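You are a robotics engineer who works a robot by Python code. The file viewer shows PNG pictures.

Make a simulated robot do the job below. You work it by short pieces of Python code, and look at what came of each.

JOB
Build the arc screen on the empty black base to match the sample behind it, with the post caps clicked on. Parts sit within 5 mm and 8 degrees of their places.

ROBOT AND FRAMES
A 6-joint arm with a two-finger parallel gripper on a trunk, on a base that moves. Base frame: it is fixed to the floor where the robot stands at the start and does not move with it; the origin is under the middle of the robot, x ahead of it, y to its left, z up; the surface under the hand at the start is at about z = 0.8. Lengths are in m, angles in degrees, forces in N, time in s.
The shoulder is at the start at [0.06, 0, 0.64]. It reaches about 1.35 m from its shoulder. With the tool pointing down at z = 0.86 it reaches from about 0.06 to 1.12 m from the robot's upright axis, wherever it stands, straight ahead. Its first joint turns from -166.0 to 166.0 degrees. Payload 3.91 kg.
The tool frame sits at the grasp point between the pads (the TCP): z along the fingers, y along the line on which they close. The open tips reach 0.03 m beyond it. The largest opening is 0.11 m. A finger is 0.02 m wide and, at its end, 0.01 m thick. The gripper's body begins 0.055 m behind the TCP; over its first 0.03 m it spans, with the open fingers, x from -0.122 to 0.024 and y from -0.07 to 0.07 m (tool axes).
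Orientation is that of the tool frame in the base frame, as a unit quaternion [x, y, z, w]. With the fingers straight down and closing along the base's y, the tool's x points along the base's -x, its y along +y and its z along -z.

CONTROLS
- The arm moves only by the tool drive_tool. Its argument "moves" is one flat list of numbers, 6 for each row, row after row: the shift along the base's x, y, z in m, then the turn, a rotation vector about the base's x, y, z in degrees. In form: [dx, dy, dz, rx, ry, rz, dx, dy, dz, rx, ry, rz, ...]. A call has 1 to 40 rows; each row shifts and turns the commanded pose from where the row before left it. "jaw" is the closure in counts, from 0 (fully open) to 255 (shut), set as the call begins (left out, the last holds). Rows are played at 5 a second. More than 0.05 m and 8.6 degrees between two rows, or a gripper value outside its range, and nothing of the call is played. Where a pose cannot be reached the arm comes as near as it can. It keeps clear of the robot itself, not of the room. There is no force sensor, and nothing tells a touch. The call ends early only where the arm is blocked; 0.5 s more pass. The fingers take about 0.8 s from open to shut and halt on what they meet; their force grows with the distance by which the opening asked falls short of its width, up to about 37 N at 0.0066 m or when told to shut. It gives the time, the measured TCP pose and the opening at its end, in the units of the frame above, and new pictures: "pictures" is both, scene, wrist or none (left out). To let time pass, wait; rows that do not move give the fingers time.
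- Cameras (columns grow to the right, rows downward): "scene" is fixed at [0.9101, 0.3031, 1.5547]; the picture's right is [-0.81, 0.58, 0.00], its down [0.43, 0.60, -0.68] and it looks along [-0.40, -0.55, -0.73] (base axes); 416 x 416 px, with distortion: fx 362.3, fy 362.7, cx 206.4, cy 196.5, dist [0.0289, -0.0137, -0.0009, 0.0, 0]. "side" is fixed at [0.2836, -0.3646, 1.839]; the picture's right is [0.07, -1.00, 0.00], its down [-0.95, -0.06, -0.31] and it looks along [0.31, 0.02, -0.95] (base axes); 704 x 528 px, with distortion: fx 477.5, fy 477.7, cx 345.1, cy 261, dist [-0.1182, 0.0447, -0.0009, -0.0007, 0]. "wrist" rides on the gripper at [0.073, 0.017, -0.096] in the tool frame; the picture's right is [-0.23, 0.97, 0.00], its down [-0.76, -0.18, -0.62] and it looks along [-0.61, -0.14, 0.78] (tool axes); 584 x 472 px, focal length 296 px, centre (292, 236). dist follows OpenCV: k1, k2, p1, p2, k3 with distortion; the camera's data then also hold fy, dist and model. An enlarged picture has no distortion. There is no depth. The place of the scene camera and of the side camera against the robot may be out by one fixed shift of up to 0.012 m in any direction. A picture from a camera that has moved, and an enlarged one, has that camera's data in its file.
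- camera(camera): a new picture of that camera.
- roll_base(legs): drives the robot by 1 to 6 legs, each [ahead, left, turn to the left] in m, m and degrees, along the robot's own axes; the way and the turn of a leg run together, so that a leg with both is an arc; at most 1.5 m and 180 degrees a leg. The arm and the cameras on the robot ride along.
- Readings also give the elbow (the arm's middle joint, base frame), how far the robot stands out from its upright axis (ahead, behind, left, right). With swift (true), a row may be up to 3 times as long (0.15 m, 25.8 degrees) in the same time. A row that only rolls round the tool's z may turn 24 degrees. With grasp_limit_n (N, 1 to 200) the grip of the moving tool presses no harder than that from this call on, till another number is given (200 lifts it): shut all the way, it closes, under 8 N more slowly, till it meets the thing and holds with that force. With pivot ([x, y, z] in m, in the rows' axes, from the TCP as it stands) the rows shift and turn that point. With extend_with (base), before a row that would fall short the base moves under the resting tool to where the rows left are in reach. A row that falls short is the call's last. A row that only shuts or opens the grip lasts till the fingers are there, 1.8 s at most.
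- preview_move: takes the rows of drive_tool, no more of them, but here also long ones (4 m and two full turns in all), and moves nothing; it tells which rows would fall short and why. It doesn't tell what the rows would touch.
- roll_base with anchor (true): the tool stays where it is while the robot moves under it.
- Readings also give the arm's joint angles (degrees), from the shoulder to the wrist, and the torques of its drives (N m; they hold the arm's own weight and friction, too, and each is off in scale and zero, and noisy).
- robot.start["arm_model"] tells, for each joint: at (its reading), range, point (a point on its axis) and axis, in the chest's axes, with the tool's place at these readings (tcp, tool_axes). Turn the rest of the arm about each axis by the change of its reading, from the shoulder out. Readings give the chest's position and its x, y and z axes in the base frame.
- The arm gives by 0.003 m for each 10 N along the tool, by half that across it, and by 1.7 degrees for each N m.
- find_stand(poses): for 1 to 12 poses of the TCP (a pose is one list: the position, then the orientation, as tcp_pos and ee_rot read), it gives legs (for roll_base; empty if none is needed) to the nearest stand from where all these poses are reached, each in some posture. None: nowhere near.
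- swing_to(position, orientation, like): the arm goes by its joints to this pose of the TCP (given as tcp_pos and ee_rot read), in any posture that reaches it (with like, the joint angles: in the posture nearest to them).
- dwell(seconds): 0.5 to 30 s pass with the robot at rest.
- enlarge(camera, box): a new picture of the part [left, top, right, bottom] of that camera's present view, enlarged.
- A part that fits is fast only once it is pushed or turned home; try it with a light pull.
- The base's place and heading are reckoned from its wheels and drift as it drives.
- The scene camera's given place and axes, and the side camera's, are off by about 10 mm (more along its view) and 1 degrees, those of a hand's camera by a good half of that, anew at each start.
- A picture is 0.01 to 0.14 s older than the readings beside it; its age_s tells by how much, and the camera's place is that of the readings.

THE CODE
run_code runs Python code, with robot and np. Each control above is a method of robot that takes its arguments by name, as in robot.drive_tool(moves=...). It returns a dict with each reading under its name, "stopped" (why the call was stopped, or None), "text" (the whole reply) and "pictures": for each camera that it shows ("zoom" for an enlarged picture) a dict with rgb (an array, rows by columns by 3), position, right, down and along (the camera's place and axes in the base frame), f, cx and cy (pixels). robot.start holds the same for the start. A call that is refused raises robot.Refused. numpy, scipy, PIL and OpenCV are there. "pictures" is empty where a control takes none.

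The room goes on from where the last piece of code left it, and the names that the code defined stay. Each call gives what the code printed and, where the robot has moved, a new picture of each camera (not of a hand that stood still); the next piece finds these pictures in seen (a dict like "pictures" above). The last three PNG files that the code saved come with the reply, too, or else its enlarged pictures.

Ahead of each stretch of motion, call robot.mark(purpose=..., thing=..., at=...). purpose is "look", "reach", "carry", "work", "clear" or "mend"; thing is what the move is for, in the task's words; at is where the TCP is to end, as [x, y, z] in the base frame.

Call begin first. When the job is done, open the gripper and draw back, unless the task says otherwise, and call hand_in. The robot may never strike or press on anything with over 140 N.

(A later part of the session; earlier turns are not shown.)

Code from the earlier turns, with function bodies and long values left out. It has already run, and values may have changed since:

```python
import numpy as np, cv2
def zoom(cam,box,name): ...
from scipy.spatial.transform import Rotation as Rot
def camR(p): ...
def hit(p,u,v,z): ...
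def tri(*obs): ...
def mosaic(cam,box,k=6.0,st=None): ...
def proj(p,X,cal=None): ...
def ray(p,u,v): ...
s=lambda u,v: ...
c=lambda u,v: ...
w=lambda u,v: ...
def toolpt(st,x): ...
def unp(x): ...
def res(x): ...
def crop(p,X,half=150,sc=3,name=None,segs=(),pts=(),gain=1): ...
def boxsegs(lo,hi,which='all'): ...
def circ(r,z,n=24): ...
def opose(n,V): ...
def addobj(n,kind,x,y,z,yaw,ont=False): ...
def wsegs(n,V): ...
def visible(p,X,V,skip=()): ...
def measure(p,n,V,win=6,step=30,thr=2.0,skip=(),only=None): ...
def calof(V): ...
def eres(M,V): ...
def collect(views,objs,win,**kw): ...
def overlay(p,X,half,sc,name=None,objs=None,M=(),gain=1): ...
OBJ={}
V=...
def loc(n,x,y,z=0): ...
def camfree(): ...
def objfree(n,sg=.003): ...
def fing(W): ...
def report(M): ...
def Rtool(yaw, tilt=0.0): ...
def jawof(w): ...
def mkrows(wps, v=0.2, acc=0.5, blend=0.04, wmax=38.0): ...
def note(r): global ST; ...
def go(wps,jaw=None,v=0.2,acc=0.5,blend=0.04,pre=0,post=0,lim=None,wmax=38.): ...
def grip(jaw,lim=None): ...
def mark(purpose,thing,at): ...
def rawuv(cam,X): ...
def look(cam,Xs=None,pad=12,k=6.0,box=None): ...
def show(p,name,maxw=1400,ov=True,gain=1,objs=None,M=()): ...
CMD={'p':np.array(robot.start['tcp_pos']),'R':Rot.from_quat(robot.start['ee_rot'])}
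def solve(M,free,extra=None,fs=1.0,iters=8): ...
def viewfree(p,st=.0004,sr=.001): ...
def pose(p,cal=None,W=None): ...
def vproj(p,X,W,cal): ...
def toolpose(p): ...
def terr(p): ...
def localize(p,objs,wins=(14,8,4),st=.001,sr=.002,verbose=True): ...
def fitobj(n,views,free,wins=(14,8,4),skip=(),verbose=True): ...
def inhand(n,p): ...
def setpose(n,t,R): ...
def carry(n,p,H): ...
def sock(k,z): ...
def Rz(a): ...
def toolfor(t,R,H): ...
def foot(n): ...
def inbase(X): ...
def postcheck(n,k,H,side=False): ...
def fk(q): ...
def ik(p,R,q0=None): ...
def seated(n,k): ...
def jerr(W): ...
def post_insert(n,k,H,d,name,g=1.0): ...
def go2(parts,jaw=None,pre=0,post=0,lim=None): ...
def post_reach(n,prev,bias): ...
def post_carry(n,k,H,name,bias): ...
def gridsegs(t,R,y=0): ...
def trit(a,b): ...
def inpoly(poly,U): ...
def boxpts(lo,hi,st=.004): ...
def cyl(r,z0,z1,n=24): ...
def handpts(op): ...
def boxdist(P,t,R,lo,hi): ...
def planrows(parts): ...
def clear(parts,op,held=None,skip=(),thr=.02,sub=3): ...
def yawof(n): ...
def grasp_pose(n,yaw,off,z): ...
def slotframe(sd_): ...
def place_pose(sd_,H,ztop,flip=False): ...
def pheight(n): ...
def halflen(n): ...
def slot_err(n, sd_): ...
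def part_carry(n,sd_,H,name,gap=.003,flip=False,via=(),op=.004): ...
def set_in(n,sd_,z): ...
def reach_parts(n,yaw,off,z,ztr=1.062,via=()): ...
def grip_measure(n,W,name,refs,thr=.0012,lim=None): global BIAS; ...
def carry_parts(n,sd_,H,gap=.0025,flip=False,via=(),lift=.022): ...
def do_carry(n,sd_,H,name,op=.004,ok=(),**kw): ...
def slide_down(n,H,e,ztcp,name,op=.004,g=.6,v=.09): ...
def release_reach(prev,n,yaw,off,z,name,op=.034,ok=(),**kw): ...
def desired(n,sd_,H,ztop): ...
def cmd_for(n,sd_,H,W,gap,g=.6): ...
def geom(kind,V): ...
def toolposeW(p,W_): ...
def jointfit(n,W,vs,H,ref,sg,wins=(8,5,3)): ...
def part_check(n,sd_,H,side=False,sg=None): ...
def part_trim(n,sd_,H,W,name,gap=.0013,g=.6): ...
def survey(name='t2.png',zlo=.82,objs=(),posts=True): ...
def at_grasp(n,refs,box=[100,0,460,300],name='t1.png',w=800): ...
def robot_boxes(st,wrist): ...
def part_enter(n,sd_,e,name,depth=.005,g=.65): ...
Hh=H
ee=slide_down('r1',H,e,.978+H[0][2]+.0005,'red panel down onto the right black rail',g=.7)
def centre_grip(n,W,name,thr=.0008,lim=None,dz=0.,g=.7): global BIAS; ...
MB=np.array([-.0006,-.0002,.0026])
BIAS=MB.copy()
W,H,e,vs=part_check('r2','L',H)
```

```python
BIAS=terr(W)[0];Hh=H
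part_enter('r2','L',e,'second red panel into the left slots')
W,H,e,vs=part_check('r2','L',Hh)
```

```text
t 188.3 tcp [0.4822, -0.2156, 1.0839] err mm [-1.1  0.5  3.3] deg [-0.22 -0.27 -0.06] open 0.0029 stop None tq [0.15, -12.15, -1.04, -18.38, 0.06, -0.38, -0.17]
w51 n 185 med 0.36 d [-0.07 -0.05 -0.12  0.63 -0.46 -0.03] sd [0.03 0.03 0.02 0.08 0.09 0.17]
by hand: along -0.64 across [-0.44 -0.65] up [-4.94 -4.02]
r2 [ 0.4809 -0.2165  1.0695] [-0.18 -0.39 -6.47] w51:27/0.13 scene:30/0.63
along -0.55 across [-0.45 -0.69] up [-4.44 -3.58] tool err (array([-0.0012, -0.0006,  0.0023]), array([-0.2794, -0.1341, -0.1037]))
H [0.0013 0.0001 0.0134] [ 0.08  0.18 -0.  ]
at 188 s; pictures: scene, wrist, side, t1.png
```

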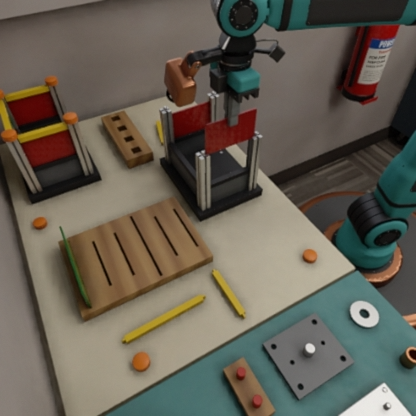

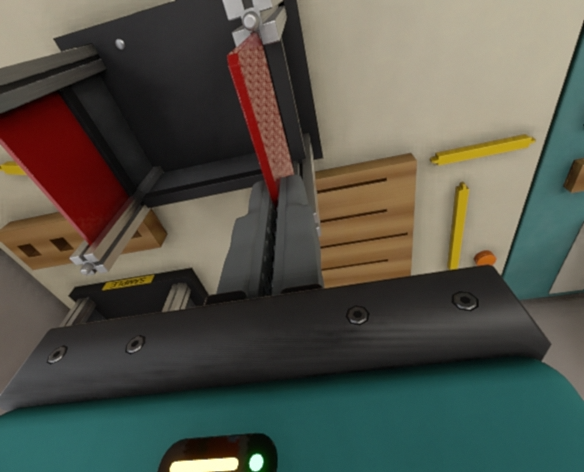

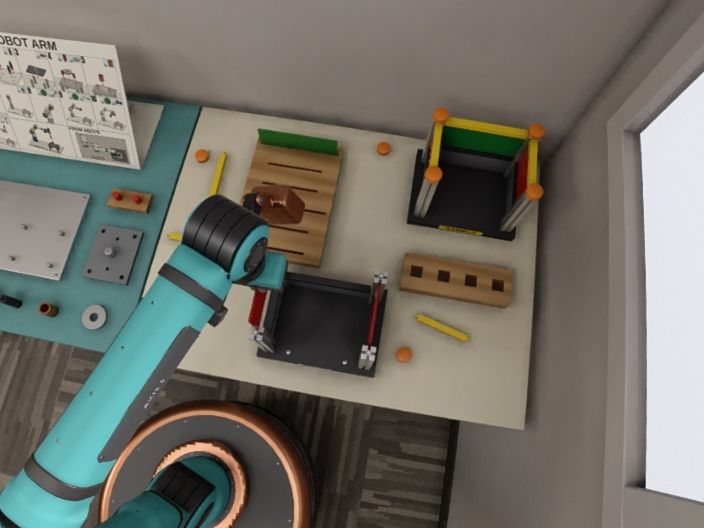

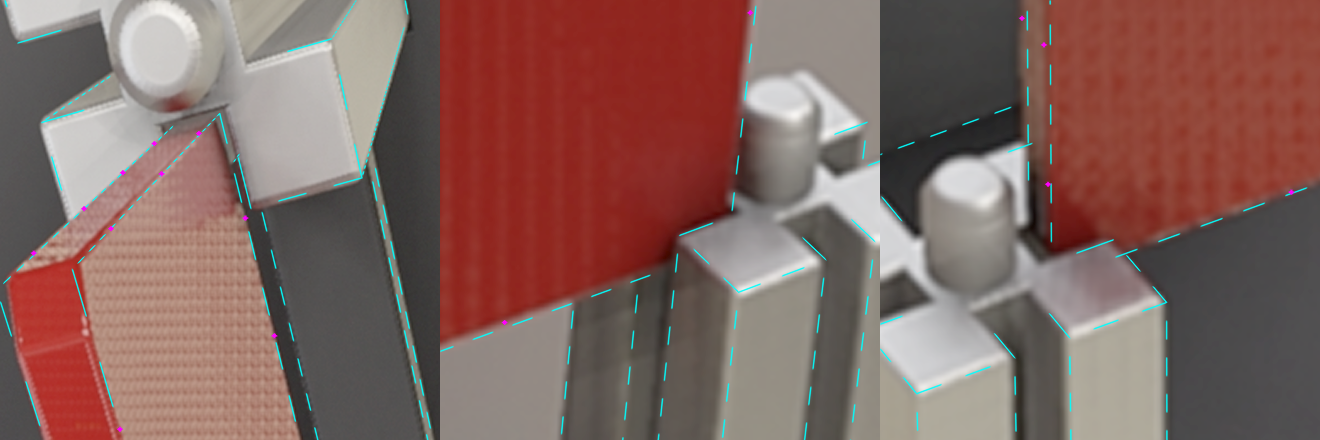

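```python
_geom1=geom
def geom(kind,V):
    if kind=='wall': return [([0,-1,-.8],[.1,1,1.])],boxsegs([0,-1,-.8],[.1,1,1.])
    return _geom1(kind,V)
_clear0=clear
def clear(*a,**k):
    addobj('wallB','wall',.9856,-.16,.8,-6.3);addobj('wallR','wall',.57,-.784,.8,-96.3)
    try: return _clear0(*a,**k)
    finally: OBJ.pop('wallB');OBJ.pop('wallR')
BIAS=terr(W)[0]
ee=slide_down('r2',H,e,.978+H[0][2]+.0005,'second red panel down onto the left black rail',g=.7)
assert ee[2]<.0035
set_in('r2','L',.978)
BIAS=np.array([-.0003,0,.002])
release_reach('second red panel','G',yawof('G'),-.027,.8842+.013,'green panel',op=.034)
W=at_grasp('G',['prack','yL','y1','cB'])
```

```text
rows 9 end q [ 27. -12. 110.   0.  81. -21.] close: {}
t 190.4 tcp [0.4814, -0.2166, 0.9908] err mm [-2.3 -0.9  1.2] deg [-0.22 -0.27 -0.06] open 0.0029 stop None tq [0.42, -12.31, -0.65, -18.33, 0.02, -0.3, -0.29]
dev [-1.1 -0.3 -1.1]
rows 20 end q [  17.   27.   72.   -0.   81. -100.] close: {'wrist-wallB': (7.0, 15), 'finger-r2': (14.3, 0), 'finger-G': (15.0, 19)}
t 191.2 tcp [0.4815, -0.2166, 0.9905] err mm [-2.2 -0.9  0.9] deg [-0.22 -0.27 -0.06] open 0.0339 stop None tq [-0.56, -11.43, -0.82, -18.45, 0.12, -0.32, -0.2]
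t 195.7 tcp [0.8812, -0.2524, 0.8969] err mm [-1.9  0.4  1.7] deg [0.57 0.05 0.06] open 0.0339 stop None tq [0.38, -42.95, -1.07, -18.43, 0.26, -0.12, -0.24]
w52 n 35 med 0.36 d [-0.02 -0.04  0.   -1.29  0.39  0.63] sd [0.1  0.06 0.04 0.19 0.1  0.83]
tool err (array([-0.0013,  0.002 ,  0.0013]), array([ 0.4693, -0.0241,  0.0018])) in hand [-0.025  -0.0012  0.0128]
at 196 s; pictures: scene, wrist, side, t1.png
```

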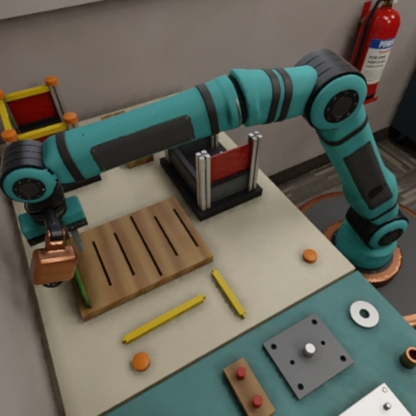

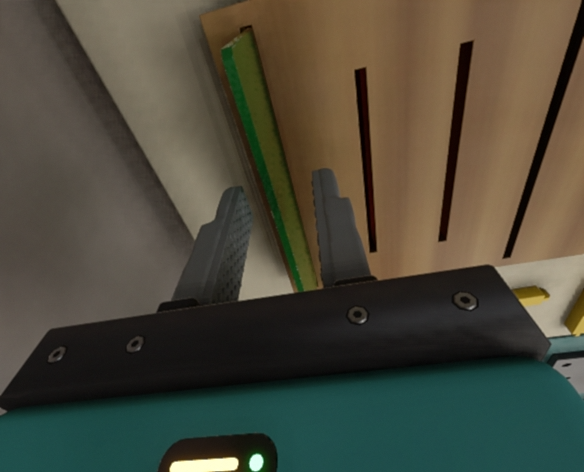

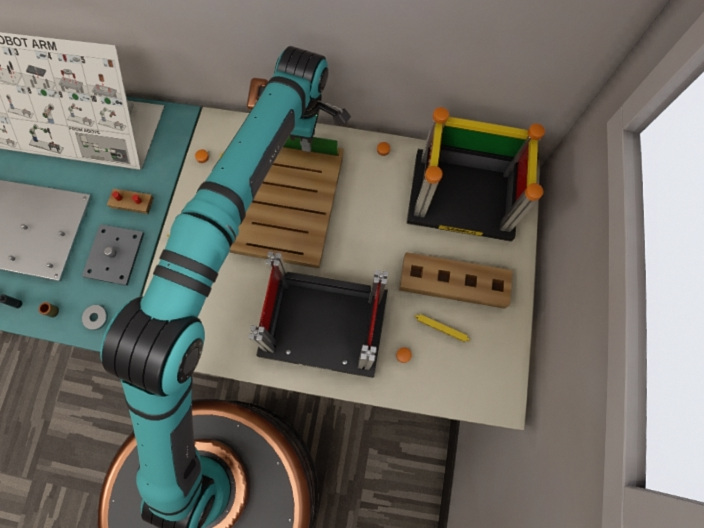

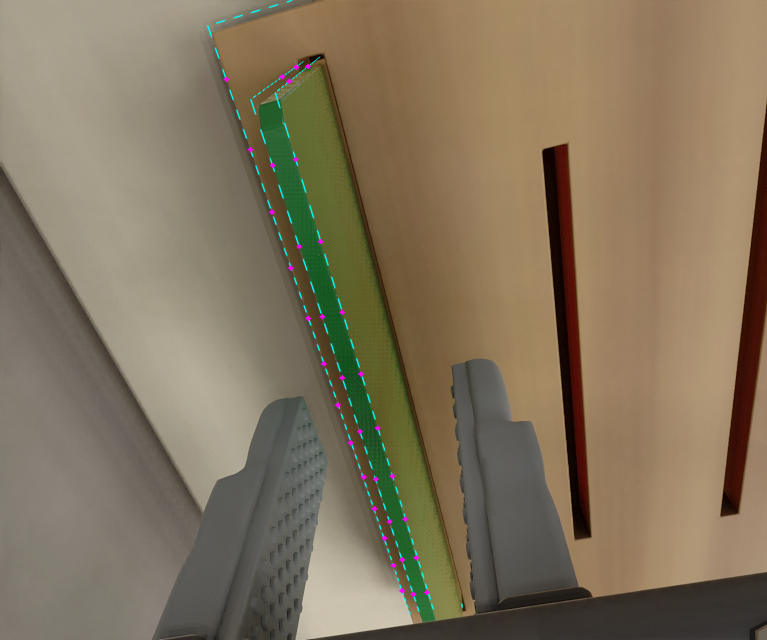

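```python
H=centre_grip('G',W,'green panel',thr=.0013);H[0][2]+=.0003;H[0][0]-=.0009;print(H[0],(Rtool(0)*H[1]).as_rotvec(degrees=True))
MB=np.array([-.001,-.0001,.0023]);BIAS=MB.copy()
do_carry('G','B',H,'green panel to the back posts')
W,H,e,vs=part_check('G','B',H,side=True)
q=opose('p4',V)[0];overlay(W,q+[0,.012,0],130,2.5,'t2.png',gain=1.3);
```

```text
t 196.5 tcp [0.8822, -0.2537, 0.8965] err mm [-0.9 -0.9  1.3] deg [ 0.24 -0.1   0.14] open 0.0029 stop None tq [-0.58, -43.26, -1.74, -18.55, 0.21, -0.04, -0.27]
[-0.0259  0.      0.0131] [0.     0.4688 0.    ]
rows 21 end q [  36.   -0.   89.    0.   92. -120.] close: {'held-prack': (-12.1, 0), 'held-p4': (2.1, 20), 'held-p1': (2.1, 19), 'held-table': (6.0, 0), 'wrist-wallB': (7.6, 0), 'held-r1': (18.9, 20), 'held-r2': (18.9, 20)}
t 201.4 tcp [0.5366, -0.3489, 1.0893] err mm [-1.7  0.2  2.7] deg [ 0.26 -0.07 -0.18] open 0.0029 stop None tq [-0.04, -21.42, -0.73, -18.81, 0.25, 0.1, -0.18]
w53 n 181 med 0.51 d [-0.17 -0.13 -0.01 -0.17 -0.03  0.74] sd [0.03 0.03 0.02 0.13 0.1  0.14]
by hand: along 0.42 across [ 0.2  -0.86] up [2.58 3.17]
G [ 0.5404 -0.3224  1.0758] [-0.16 -0.37 83.26] w53:21/0.16 scene:31/0.24 side:2/1.39
along 1.42 across [ 0.14 -0.74] up [1.73 2.93] tool err (array([-0.0011,  0.    ,  0.0025]), array([ 0.1603, -0.2502, -0.3088]))
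H [-0.0266  0.      0.0136] [0.07 0.29 0.04]
at 201 s; pictures: scene, wrist, side, t1.png, t2.png
```

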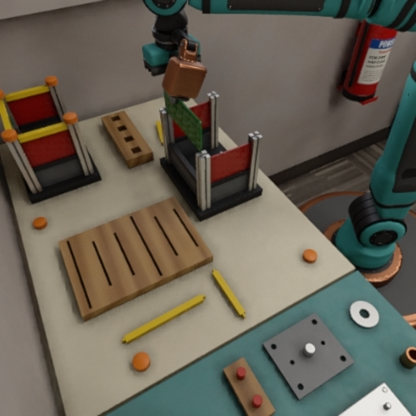

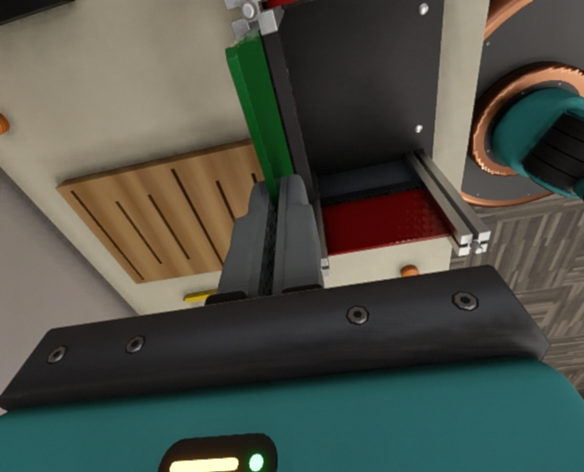

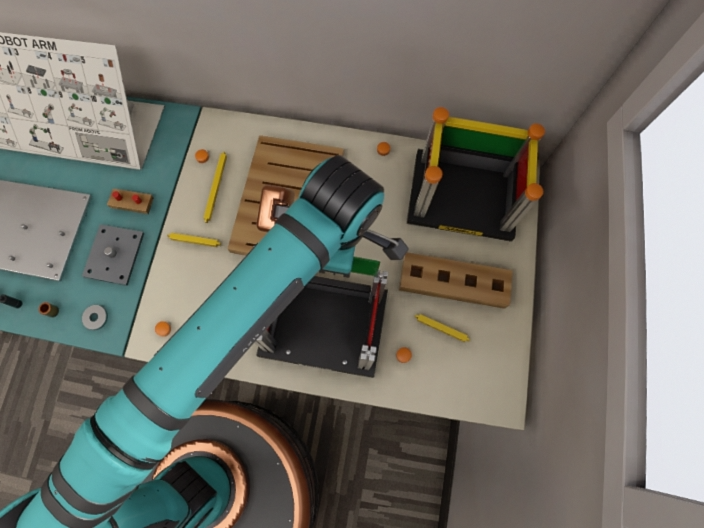

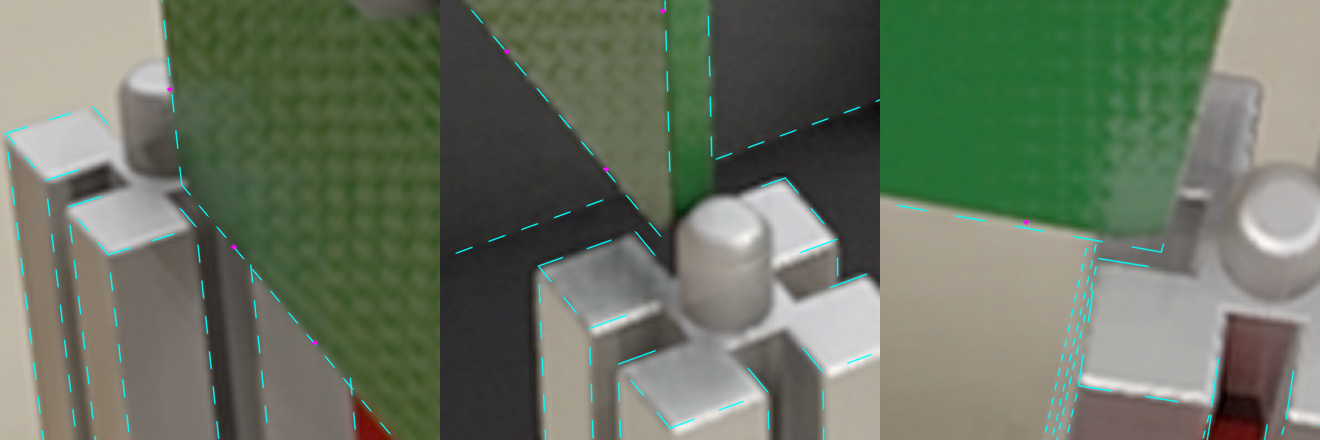

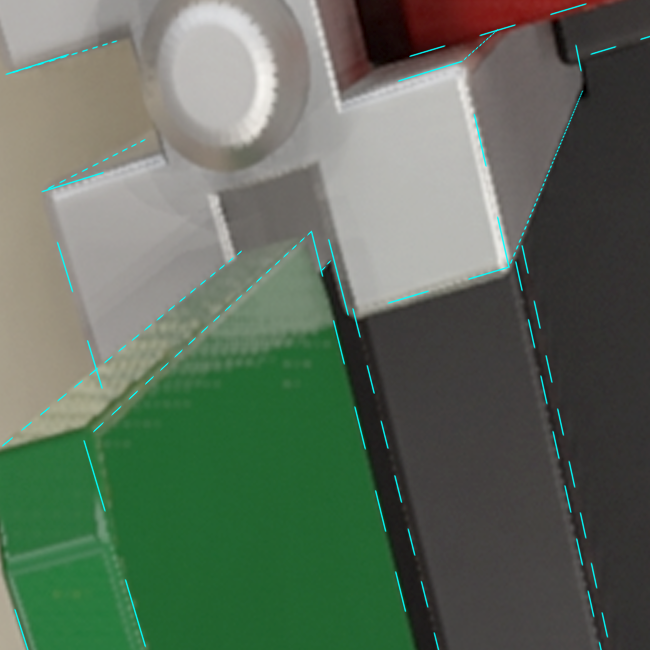

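```python
BIAS=terr(W)[0];Hh=H
e['across']=np.array([0.,-.00072])
part_enter('G','B',e,'green panel into the back slots',g=.7)
W,H,e,vs=part_check('G','B',Hh,side=True)
```

```text
t 203.0 tcp [0.5351, -0.3512, 1.0822] err mm [-2.8 -1.2  3. ] deg [ 0.42 -0.08 -0.01] open 0.0029 stop None tq [0.41, -22.01, -1.12, -18.61, 0.13, -0.1, -0.23]
w54 n 159 med 0.4 d [-0.08 -0.22 -0.01  0.21 -0.57  0.97] sd [0.03 0.03 0.02 0.12 0.09 0.15]
by hand: along -0.11 across [0.44 1.17] up [-5.34 -4.16]
G [ 0.539  -0.3239  1.0687] [-0.15 -0.42 83.74] w54:18/0.08 scene:32/0.26
along -0.14 across [0.58 1.27] up [-5.44 -4.07] tool err (array([-0.0019, -0.0005,  0.0027]), array([ 0.1975, -0.2049,  0.0103]))
H [-0.0266  0.      0.0135] [0.03 0.27 0.05]
at 203 s; pictures: scene, wrist, side, t1.png
```

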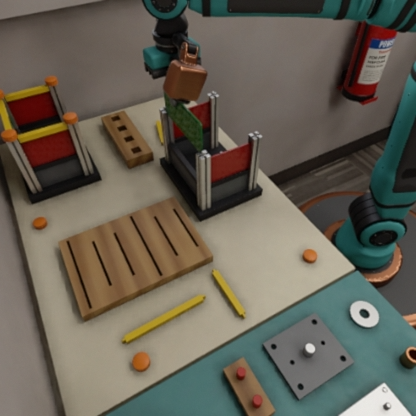

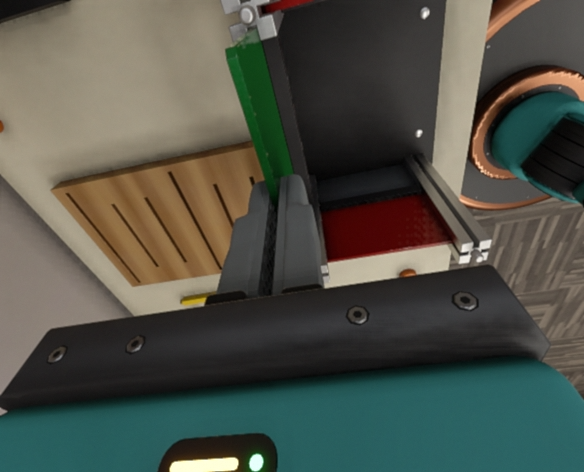

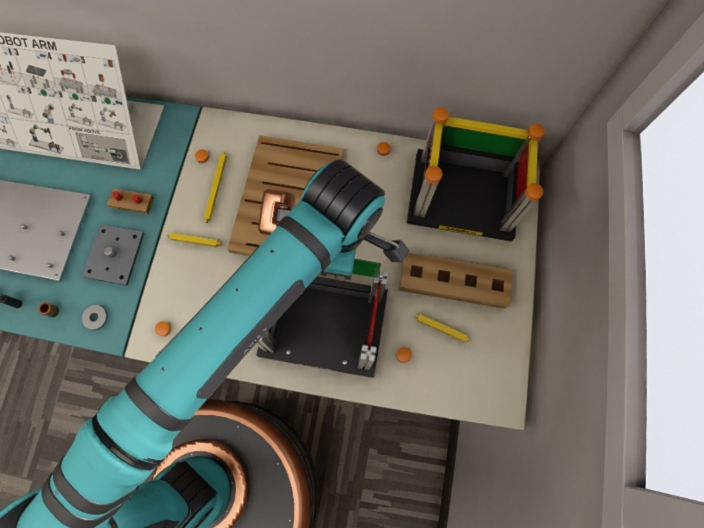

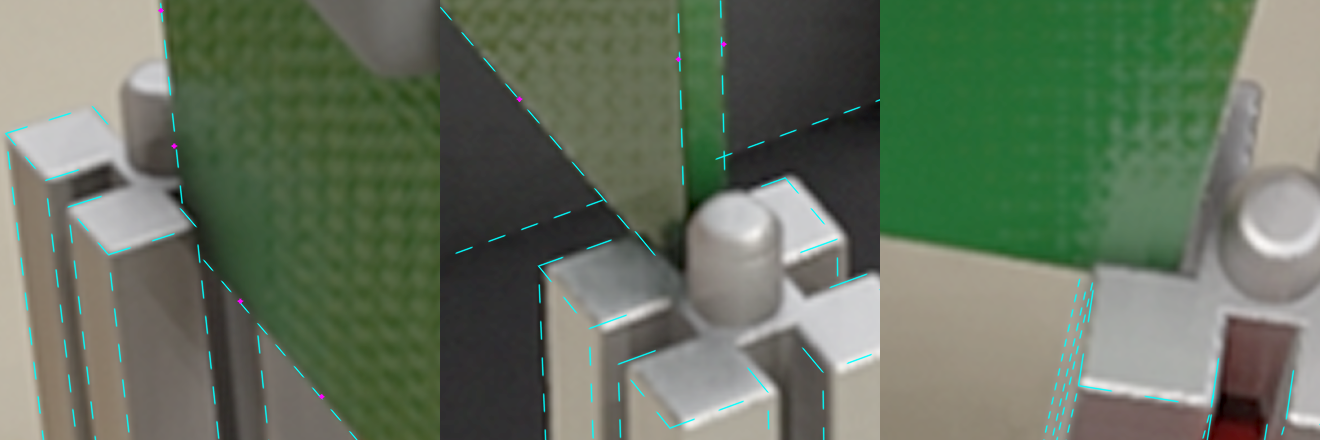

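```python
print('peg',tri(c(958,1232),w(1256,432)),'pin',tri(c(1233,1138),w(1413,94)))
BIAS=terr(W)[0]
ee=slide_down('G',H,e,.978+H[0][2]+.0005,'green panel down onto the back black rail',g=.7)
assert ee[2]<.0035
set_in('G','B',.978)
BIAS=np.array([-.0015,.0003,.002])
release_reach('green panel','yL',yawof('yL'),-.026,.8003+.03+.003,'long yellow rail',op=.036)
W=at_grasp('yL',['prack','y1','cB'],box=[60,0,460,300])
```

```text
peg (array([0.7282, 0.1419, 0.8355]), [0.0006, 0.0006]) pin (array([0.5972, 0.1828, 0.8306]), [0.0004, 0.0004])
rows 8 end q [  36.   -0.   99.    0.   82. -120.] close: {}
t 204.9 tcp [0.5378, -0.3492, 0.9896] err mm [-0.7  0.8  0.3] deg [ 0.34  0.01 -0.01] open 0.0029 stop None tq [0.4, -21.8, -0.89, -18.43, 0.17, 0.06, -0.22]
dev [ 1.1  1.3 -2.4]
rows 22 end q [  2.  13. 100.  -0.  67.   2.] close: {'finger-table': (3.0, 21), 'finger-yL': (11.1, 20), 'finger-G': (15.9, 0)}
t 205.7 tcp [0.538, -0.3496, 0.9892] err mm [-0.5  0.4 -0.1] deg [ 0.34  0.01 -0.01] open 0.0362 stop None tq [-0.23, -21.43, -0.81, -19.05, 0.23, 0.07, -0.26]
t 210.6 tcp [0.7567, -0.0299, 0.8333] err mm [-1.1  0.8  2. ] deg [-0.13 -0.34 -0.03] open 0.0362 stop None tq [0.21, -31.28, -0.51, -17.65, 0.09, -0.27, -0.16]
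w55 n 42 med 0.39 d [ 0.19 -0.02  0.02 -0.66 -0.74 -0.3 ] sd [0.09 0.1  0.04 0.07 0.04 0.17]
tool err (array([-0.0008,  0.0003,  0.0022]), array([ 0.1402, -0.309 ,  0.0098])) in hand [-0.0252 -0.0002  0.0334]
at 211 s; pictures: scene, wrist, side, t1.png
```

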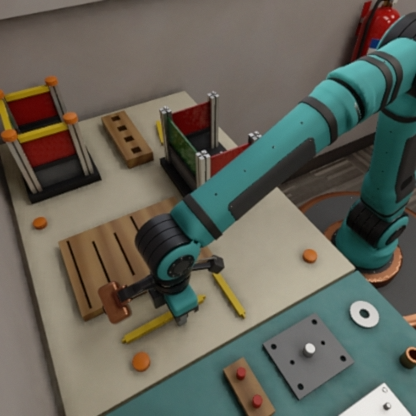

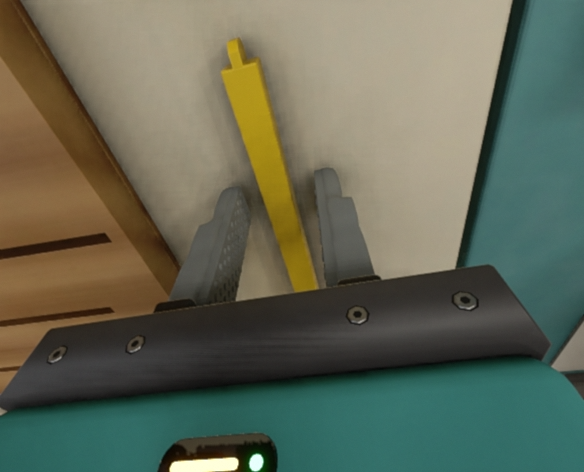

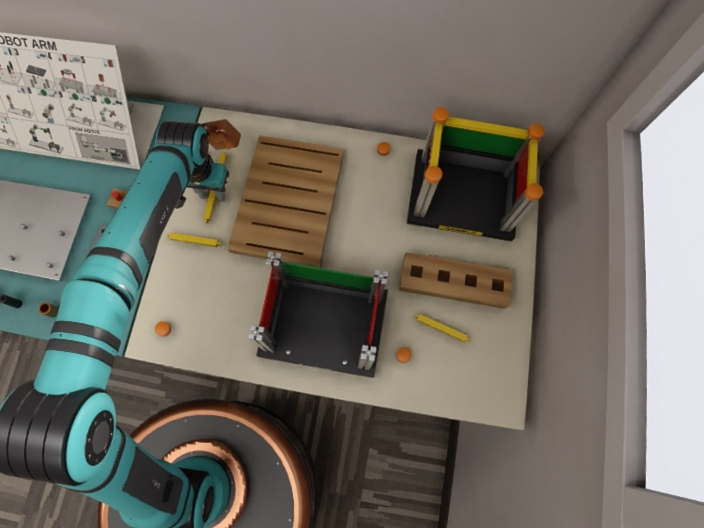

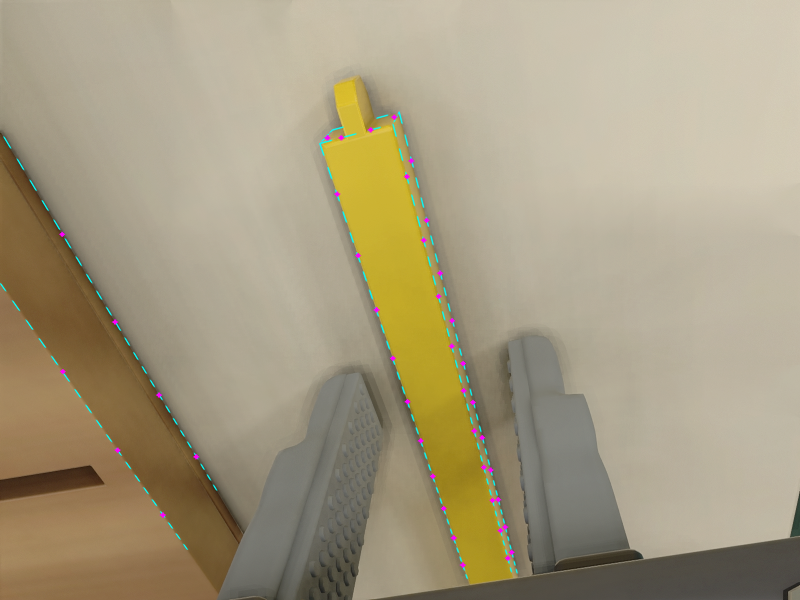

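```python
Sp,Cp=survey(zlo=.86,objs=['G','r1','r2'])
```

```text
p1 top off [-0.25 -0.08 -0.3 ] [-0.   -0.06 -6.67] [23]
p2 top off [-0.17 -0.13 -0.  ] [-0.07 -0.04 -5.98] [34]
p3 top off [ 0.07  0.05 -0.3 ] [ 0.04 -0.04 -6.64] [23, 39]
p4 top off [-0.15  0.15 -0.47] [ 0.05 -0.04 -5.81] [25, 54]
G [ 0.5398 -0.3233  0.9773] [-0.23 -0.01 83.52] side:37/0.07 scene:17/0.14
r1 [ 0.4596 -0.4147  0.9773] [-0.07  0.1  -6.3 ] side:36/0.15 scene:16/0.20
r2 [ 0.482  -0.2164  0.9776] [ 0.11 -0.04 -6.23] side:34/0.09
at 211 s; pictures: t2.png
```

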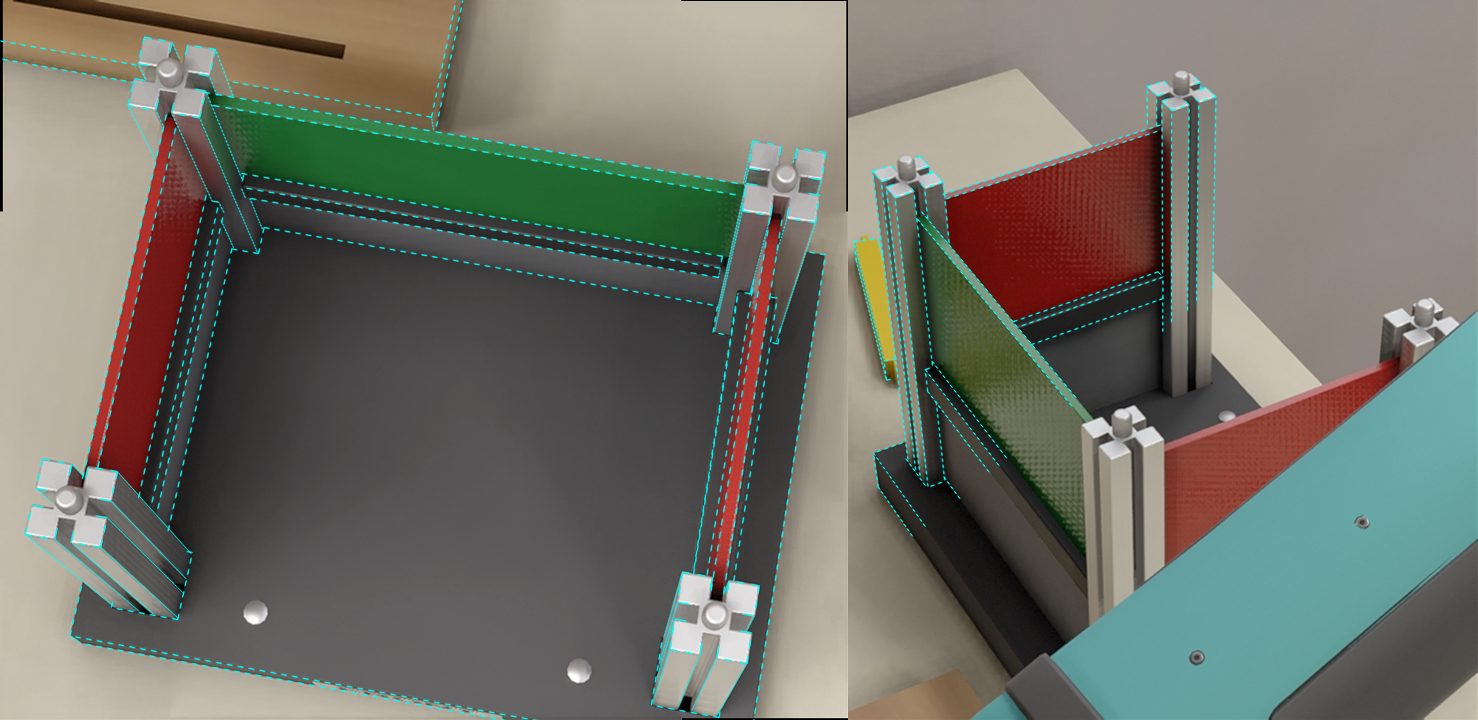

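```python
H=centre_grip('yL',W,'long yellow rail',thr=.003);print(H[0],(Rtool(0)*H[1]).as_rotvec(degrees=True))
MB=np.array([-.0012,0,.002]);BIAS=MB.copy()
do_carry('yL','B',H,'long yellow rail to the back posts',op=.014,lift=.03)
W,H,e,vs=part_check('yL','B',H,side=True)
q=opose('p4',V)[0];overlay(W,q+[0,.012,0],130,2.,'t2.png',gain=1.3);
```

```text
t 211.5 tcp [0.7579, -0.0302, 0.8335] err mm [0.1 0.5 2.2] deg [ 0.1  -0.46 -0.15] open 0.0126 stop None tq [0.19, -30.53, -0.44, -17.52, 0.04, -0.35, -0.23]
[-0.0252  0.      0.0334] [0.     0.2963 0.    ]
rows 25 end q [  36.   -0.   95.    0.   85. -120.] close: {'held-table': (2.0, 0), 'held-p4': (2.7, 24), 'held-p1': (2.7, 24), 'finger-table': (5.5, 0), 'held-G': (19.1, 24)}
t 217.1 tcp [0.5374, -0.3493, 1.029] err mm [-1.2 -0.7  1.7] deg [ 0.28  0.08 -0.2 ] open 0.0126 stop None tq [0.13, -21.5, -0.76, -18.45, 0.24, -0.08, -0.24]
w56 n 105 med 0.45 d [ 0.03 -0.05  0.07 -1.56 -0.49  0.28] sd [0.04 0.04 0.02 0.08 0.05 0.21]
by hand: along 0.11 across [ 0.03 -0.63] up [1.6  2.87]
yL [ 0.5405 -0.3227  0.9945] [-0.09 -0.45 83.32] w56:13/0.19 scene:16/0.41
along 0.69 across [ 0.19 -0.57] up [0.29 1.74] tool err (array([-0.001 , -0.0002,  0.0015]), array([ 0.4021,  0.0017, -0.2033]))
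H [-0.0258  0.0001  0.0346] [-0.14  0.25 -0.03]
at 217 s; pictures: scene, wrist, side, t1.png, t2.png
```

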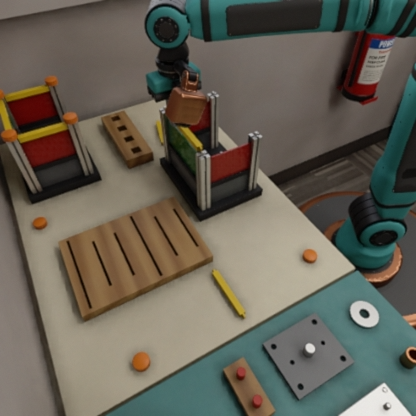

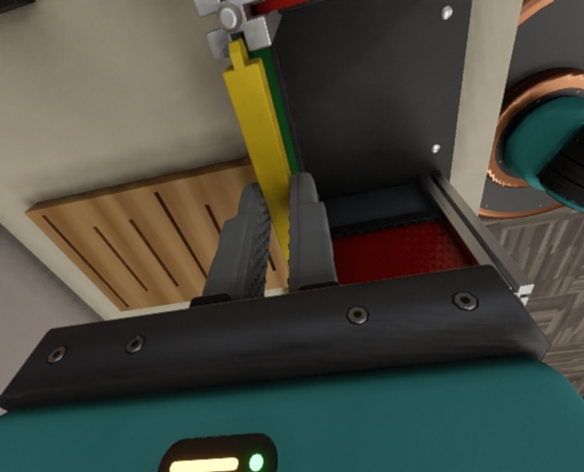

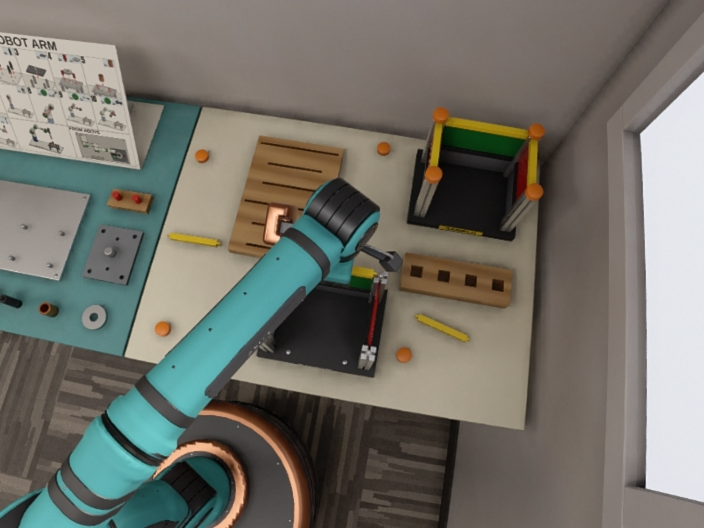

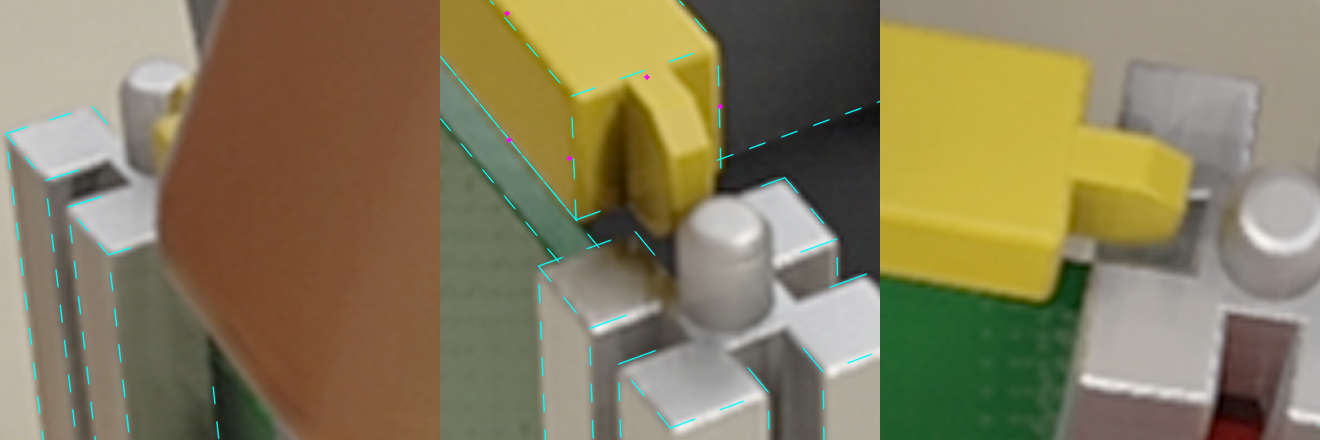

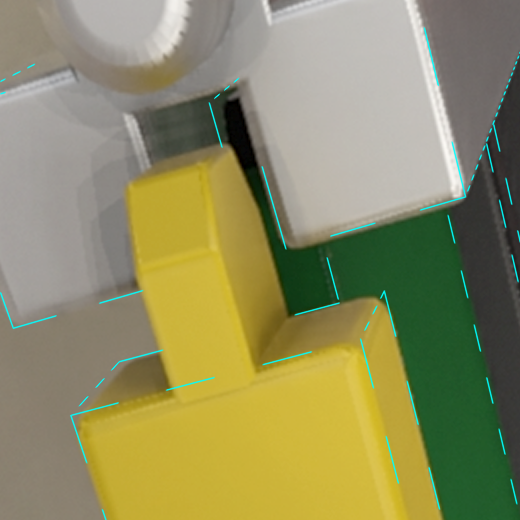

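```python
BIAS=terr(W)[0];Hh=H
e['across']=np.array([-.00022,-.00022])
part_enter('yL','B',e,'long yellow rail into the back slots',depth=.007,g=.7)
W,H,e,vs=part_check('yL','B',Hh)
```

```text
t 218.4 tcp [0.5375, -0.3497, 1.0214] err mm [-0.9 -0.6  2.1] deg [ 0.35 -0.   -0.03] open 0.0126 stop None tq [0.48, -21.56, -1.58, -18.27, 0.31, -0.07, -0.15]
w57 n 105 med 0.43 d [-0.05  0.04 -0.02 -0.89 -1.19 -0.7 ] sd [0.03 0.03 0.02 0.07 0.04 0.19]
by hand: along -0.47 across [0.54 0.01] up [-7.63 -6.12]
yL [ 0.5398 -0.3236  0.987 ] [-0.09 -0.48 83.41] w57:17/0.19 scene:13/0.25
along -0.19 across [0.6  0.14] up [-7.29 -5.72] tool err (array([-0.0013, -0.0008,  0.0018]), array([ 0.411 ,  0.072 , -0.1287]))
H [-0.0261  0.0002  0.0344] [-0.21  0.21 -0.01]
at 218 s; pictures: scene, wrist, side, t1.png
```

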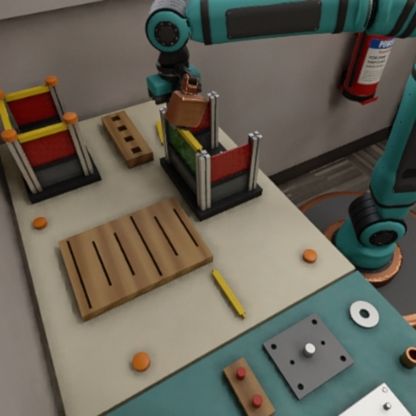

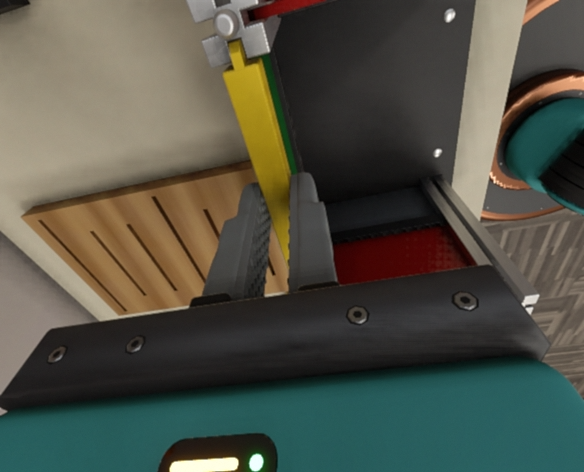

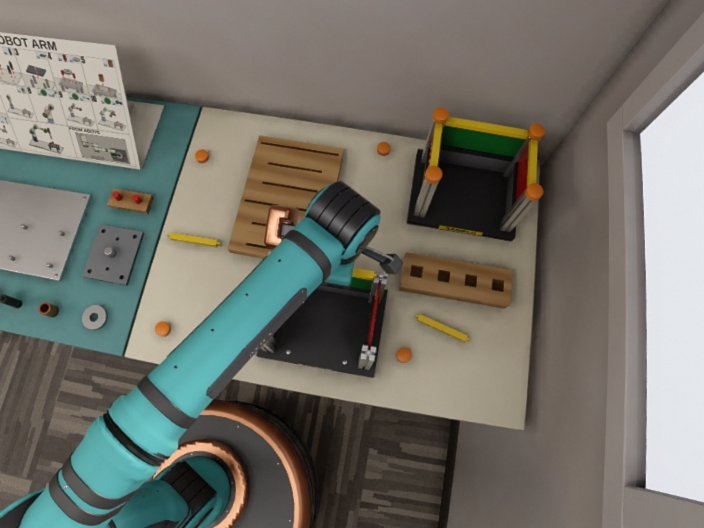

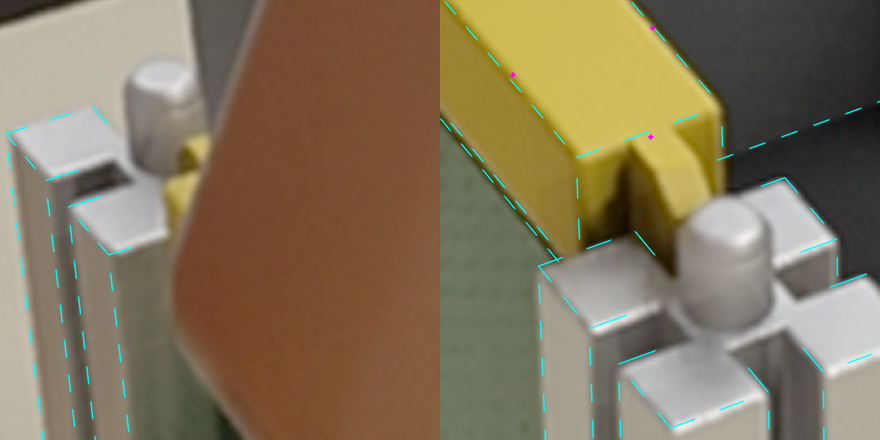

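```python
def seat_top(n,H,e,name,g=.6):
    a=CMD['p']-(e['Rm'][:,0]*e['along']+e['Rm'][:,1]*e['across'].mean())*g;b=np.r_[a[:2],.9775+H[0][2]+.0005-BIAS[2]]
    mark('carry',name,b+BIAS);r=go([(b,None)],v=.03,acc=.1);ee=np.array(r['tcp_pos'])-CMD['p']-BIAS;print('dev',(ee*1e3).round(1));return ee
BIAS=terr(W)[0]
ee=seat_top('yL',H,e,'long yellow rail down onto the green panel');assert ee[2]<.0035
set_in('yL','B',.9775)
BIAS=np.array([-.001,0,.0023])
release_reach('long yellow rail','y1',yawof('y1'),.003,.8003+.03+.003,'short yellow rail',op=.036)
W=at_grasp('y1',['prack','cB'],box=[60,0,460,300])
```

```text
t 219.3 tcp [0.537, -0.3496, 1.0141] err mm [-1.6 -0.6  3.5] deg [ 0.44  0.07 -0.2 ] open 0.0126 stop None tq [-0.28, -20.64, -0.89, -18.41, 0.12, -0.11, -0.08]
dev [-0.3  0.2  1.7]
rows 19 end q [ -0.   2. 113.  -0.  65. -84.] close: {'finger-table': (3.0, 18), 'finger-yL': (10.8, 0), 'finger-y1': (11.1, 17), 'finger-G': (17.2, 0)}
t 219.9 tcp [0.5365, -0.3491, 1.0141] err mm [-2.1 -0.1  3.5] deg [ 0.1  -0.23 -0.2 ] open 0.0361 stop None tq [0.47, -21.1, -1.11, -18.61, 0.32, 0.03, -0.14]
t 224.3 tcp [0.645, 0.002, 0.8337] err mm [-0.4  2.3  2.7] deg [ 0.4 -0.1  0.2] open 0.0361 stop None tq [0.26, -22.77, -0.67, -17.32, 0.28, -0.14, -0.25]
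w58 n 49 med 0.38 d [-0.01  0.13 -0.02 -1.25 -0.55  0.12] sd [0.1  0.1  0.04 0.07 0.07 0.22]
tool err (array([-0.0007,  0.0011,  0.0031]), array([ 0.3969, -0.0408,  0.1986])) in hand [0.0044 0.0002 0.0339]
at 224 s; pictures: scene, wrist, side, t1.png
```

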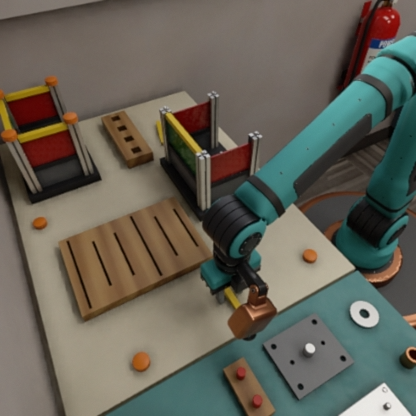

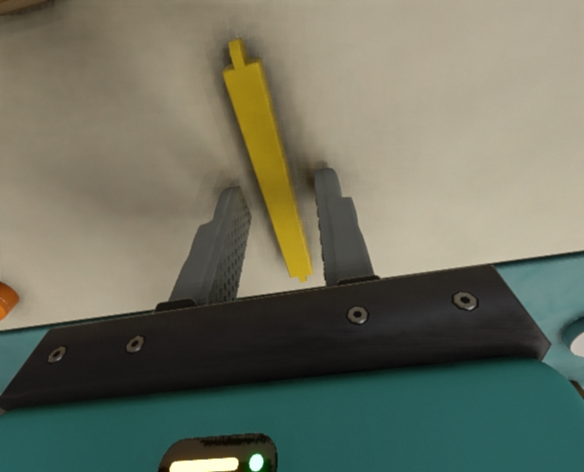

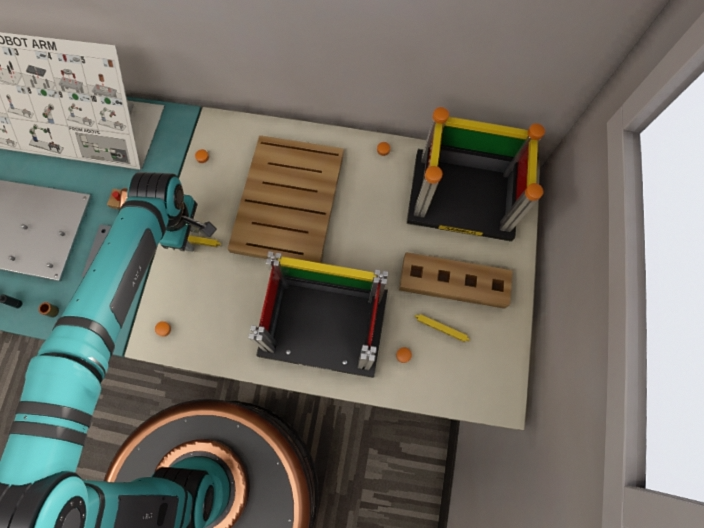

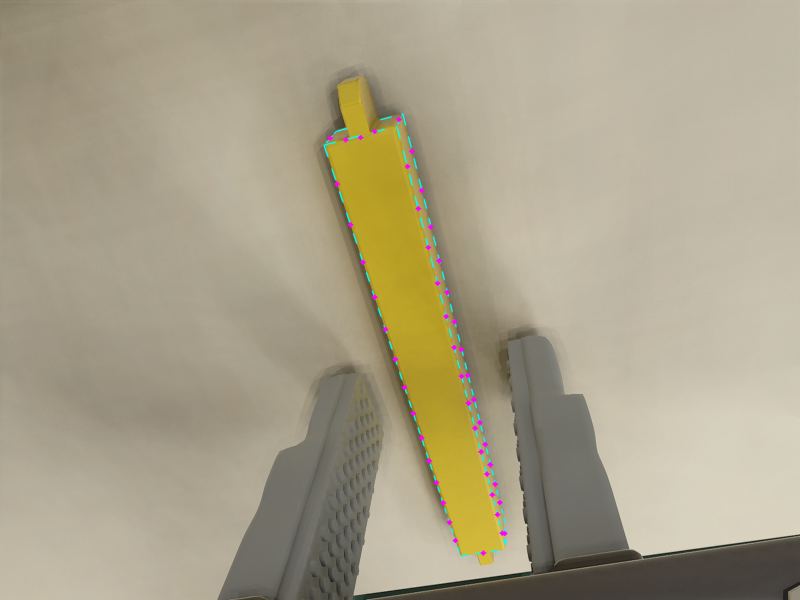

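```python
H=centre_grip('y1',W,'short yellow rail',thr=.003);H[0][2]+=.0005;print(H[0],(Rtool(0)*H[1]).as_rotvec(degrees=True))
MB=np.array([-.0012,-.0001,.0024]);BIAS=MB.copy()
do_carry('y1','L',H,'short yellow rail to the left posts',op=.014,lift=.03)
W,H,e,vs=part_check('y1','L',H)
```

```text
t 224.9 tcp [0.645, 0.0025, 0.8336] err mm [-0.4  2.8  2.6] deg [ 0.4 -0.1  0.2] open 0.0126 stop None tq [-0.34, -22.53, -0.43, -17.65, 0.33, -0.2, -0.15]
[0.0044 0.     0.0344] [0.    0.399 0.   ]
rows 25 end q [ 27. -12. 106.   0.  85. -21.] close: {'held-table': (1.3, 0), 'held-p1': (2.8, 23), 'held-p2': (2.8, 24), 'finger-table': (5.6, 0), 'held-yL': (9.3, 24), 'held-r2': (18.7, 24)}
t 230.6 tcp [0.4861, -0.2183, 1.0302] err mm [-1.3 -1.5  2.2] deg [-0.22 -0.16  0.27] open 0.0126 stop None tq [-0.02, -12.22, -0.76, -18.31, 0.16, -0.27, -0.13]
w59 n 128 med 0.23 d [-0.04  0.05 -0.1  -0.39 -0.19  0.74] sd [0.02 0.03 0.02 0.06 0.05 0.14]
by hand: along -0.05 across [-2.1  -1.48] up [2.33 2.52]
y1 [ 0.4815 -0.218   0.9964] [-0.27 -0.14 -6.23] w59:24/0.37 scene:13/0.20
along -0.33 across [-1.89 -1.4 ] up [2.77 3.08] tool err (array([-0.0016, -0.0017,  0.0024]), array([-0.2424, -0.0666,  0.2809]))
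H [0.0046 0.0001 0.0339] [-0.04  0.35 -0.06]
at 231 s; pictures: scene, wrist, side, t1.png
```

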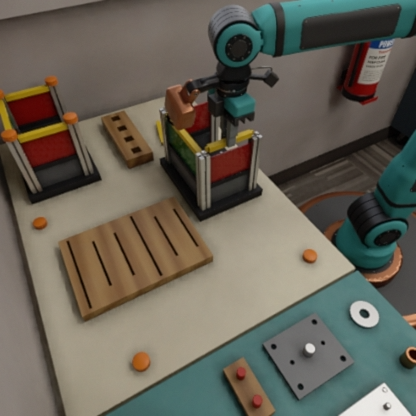

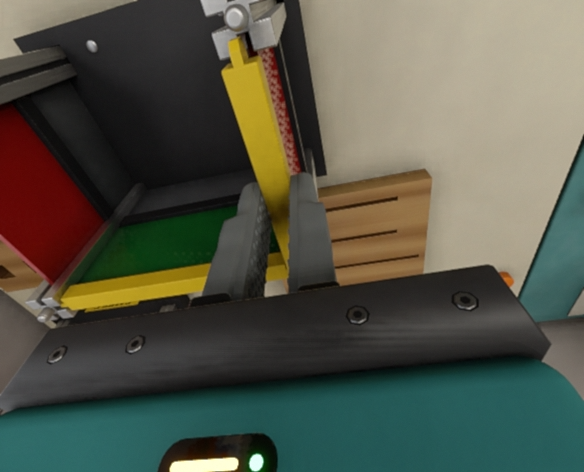

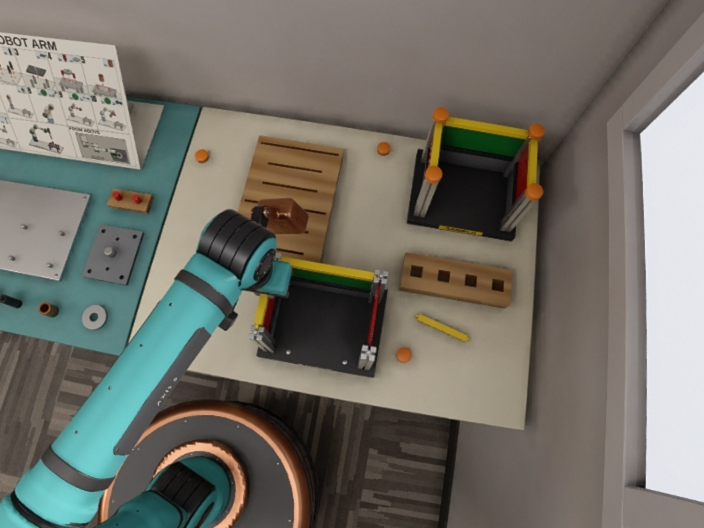

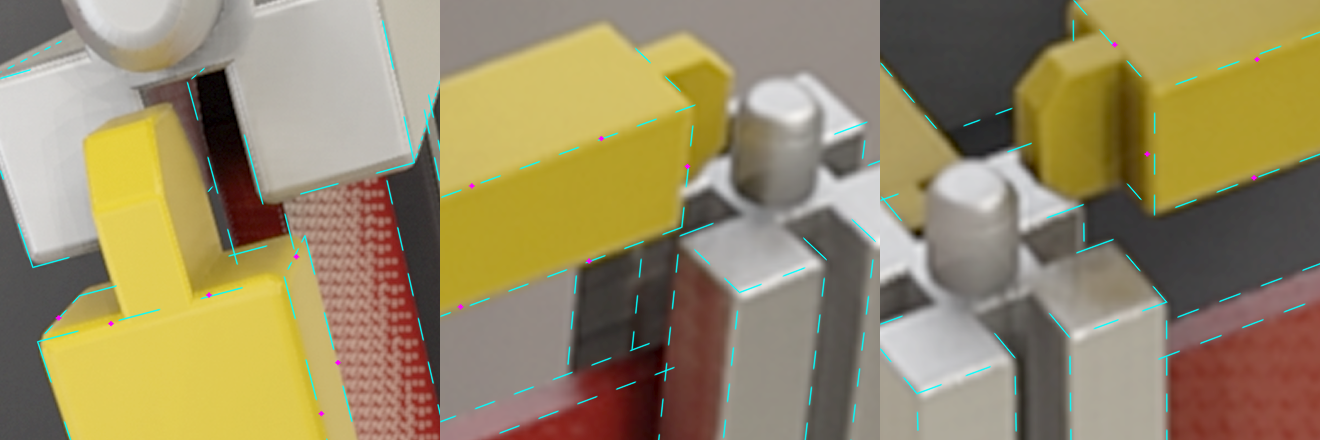

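```python
BIAS=terr(W)[0];Hh=H
part_enter('y1','L',e,'short yellow rail into the left slots',depth=.006,g=.65)
W,H,e,vs=part_check('y1','L',Hh)
```

```text
t 232.2 tcp [0.4863, -0.215, 1.0226] err mm [-1.4  0.7  3.5] deg [-0.22 -0.16  0.27] open 0.0126 stop None tq [-0.25, -11.5, -0.92, -19.58, 0.12, -0.34, -0.11]
w60 n 127 med 0.25 d [ 0.02  0.04 -0.    0.84  0.84 -0.03] sd [0.02 0.03 0.02 0.05 0.05 0.15]
by hand: along -0.78 across [0.43 0.91] up [-5.05 -4.67]
y1 [ 0.4813 -0.2156  0.9887] [-0.24 -0.13 -6.26] w60:25/0.29 scene:13/0.18
along -0.79 across [0.47 0.89] up [-4.95 -4.67] tool err (array([-0.0021, -0.0004,  0.0035]), array([-0.257 , -0.0979,  0.2778]))
H [0.0046 0.0002 0.0338] [-0.    0.4  -0.08]
at 232 s; pictures: scene, wrist, side, t1.png
```

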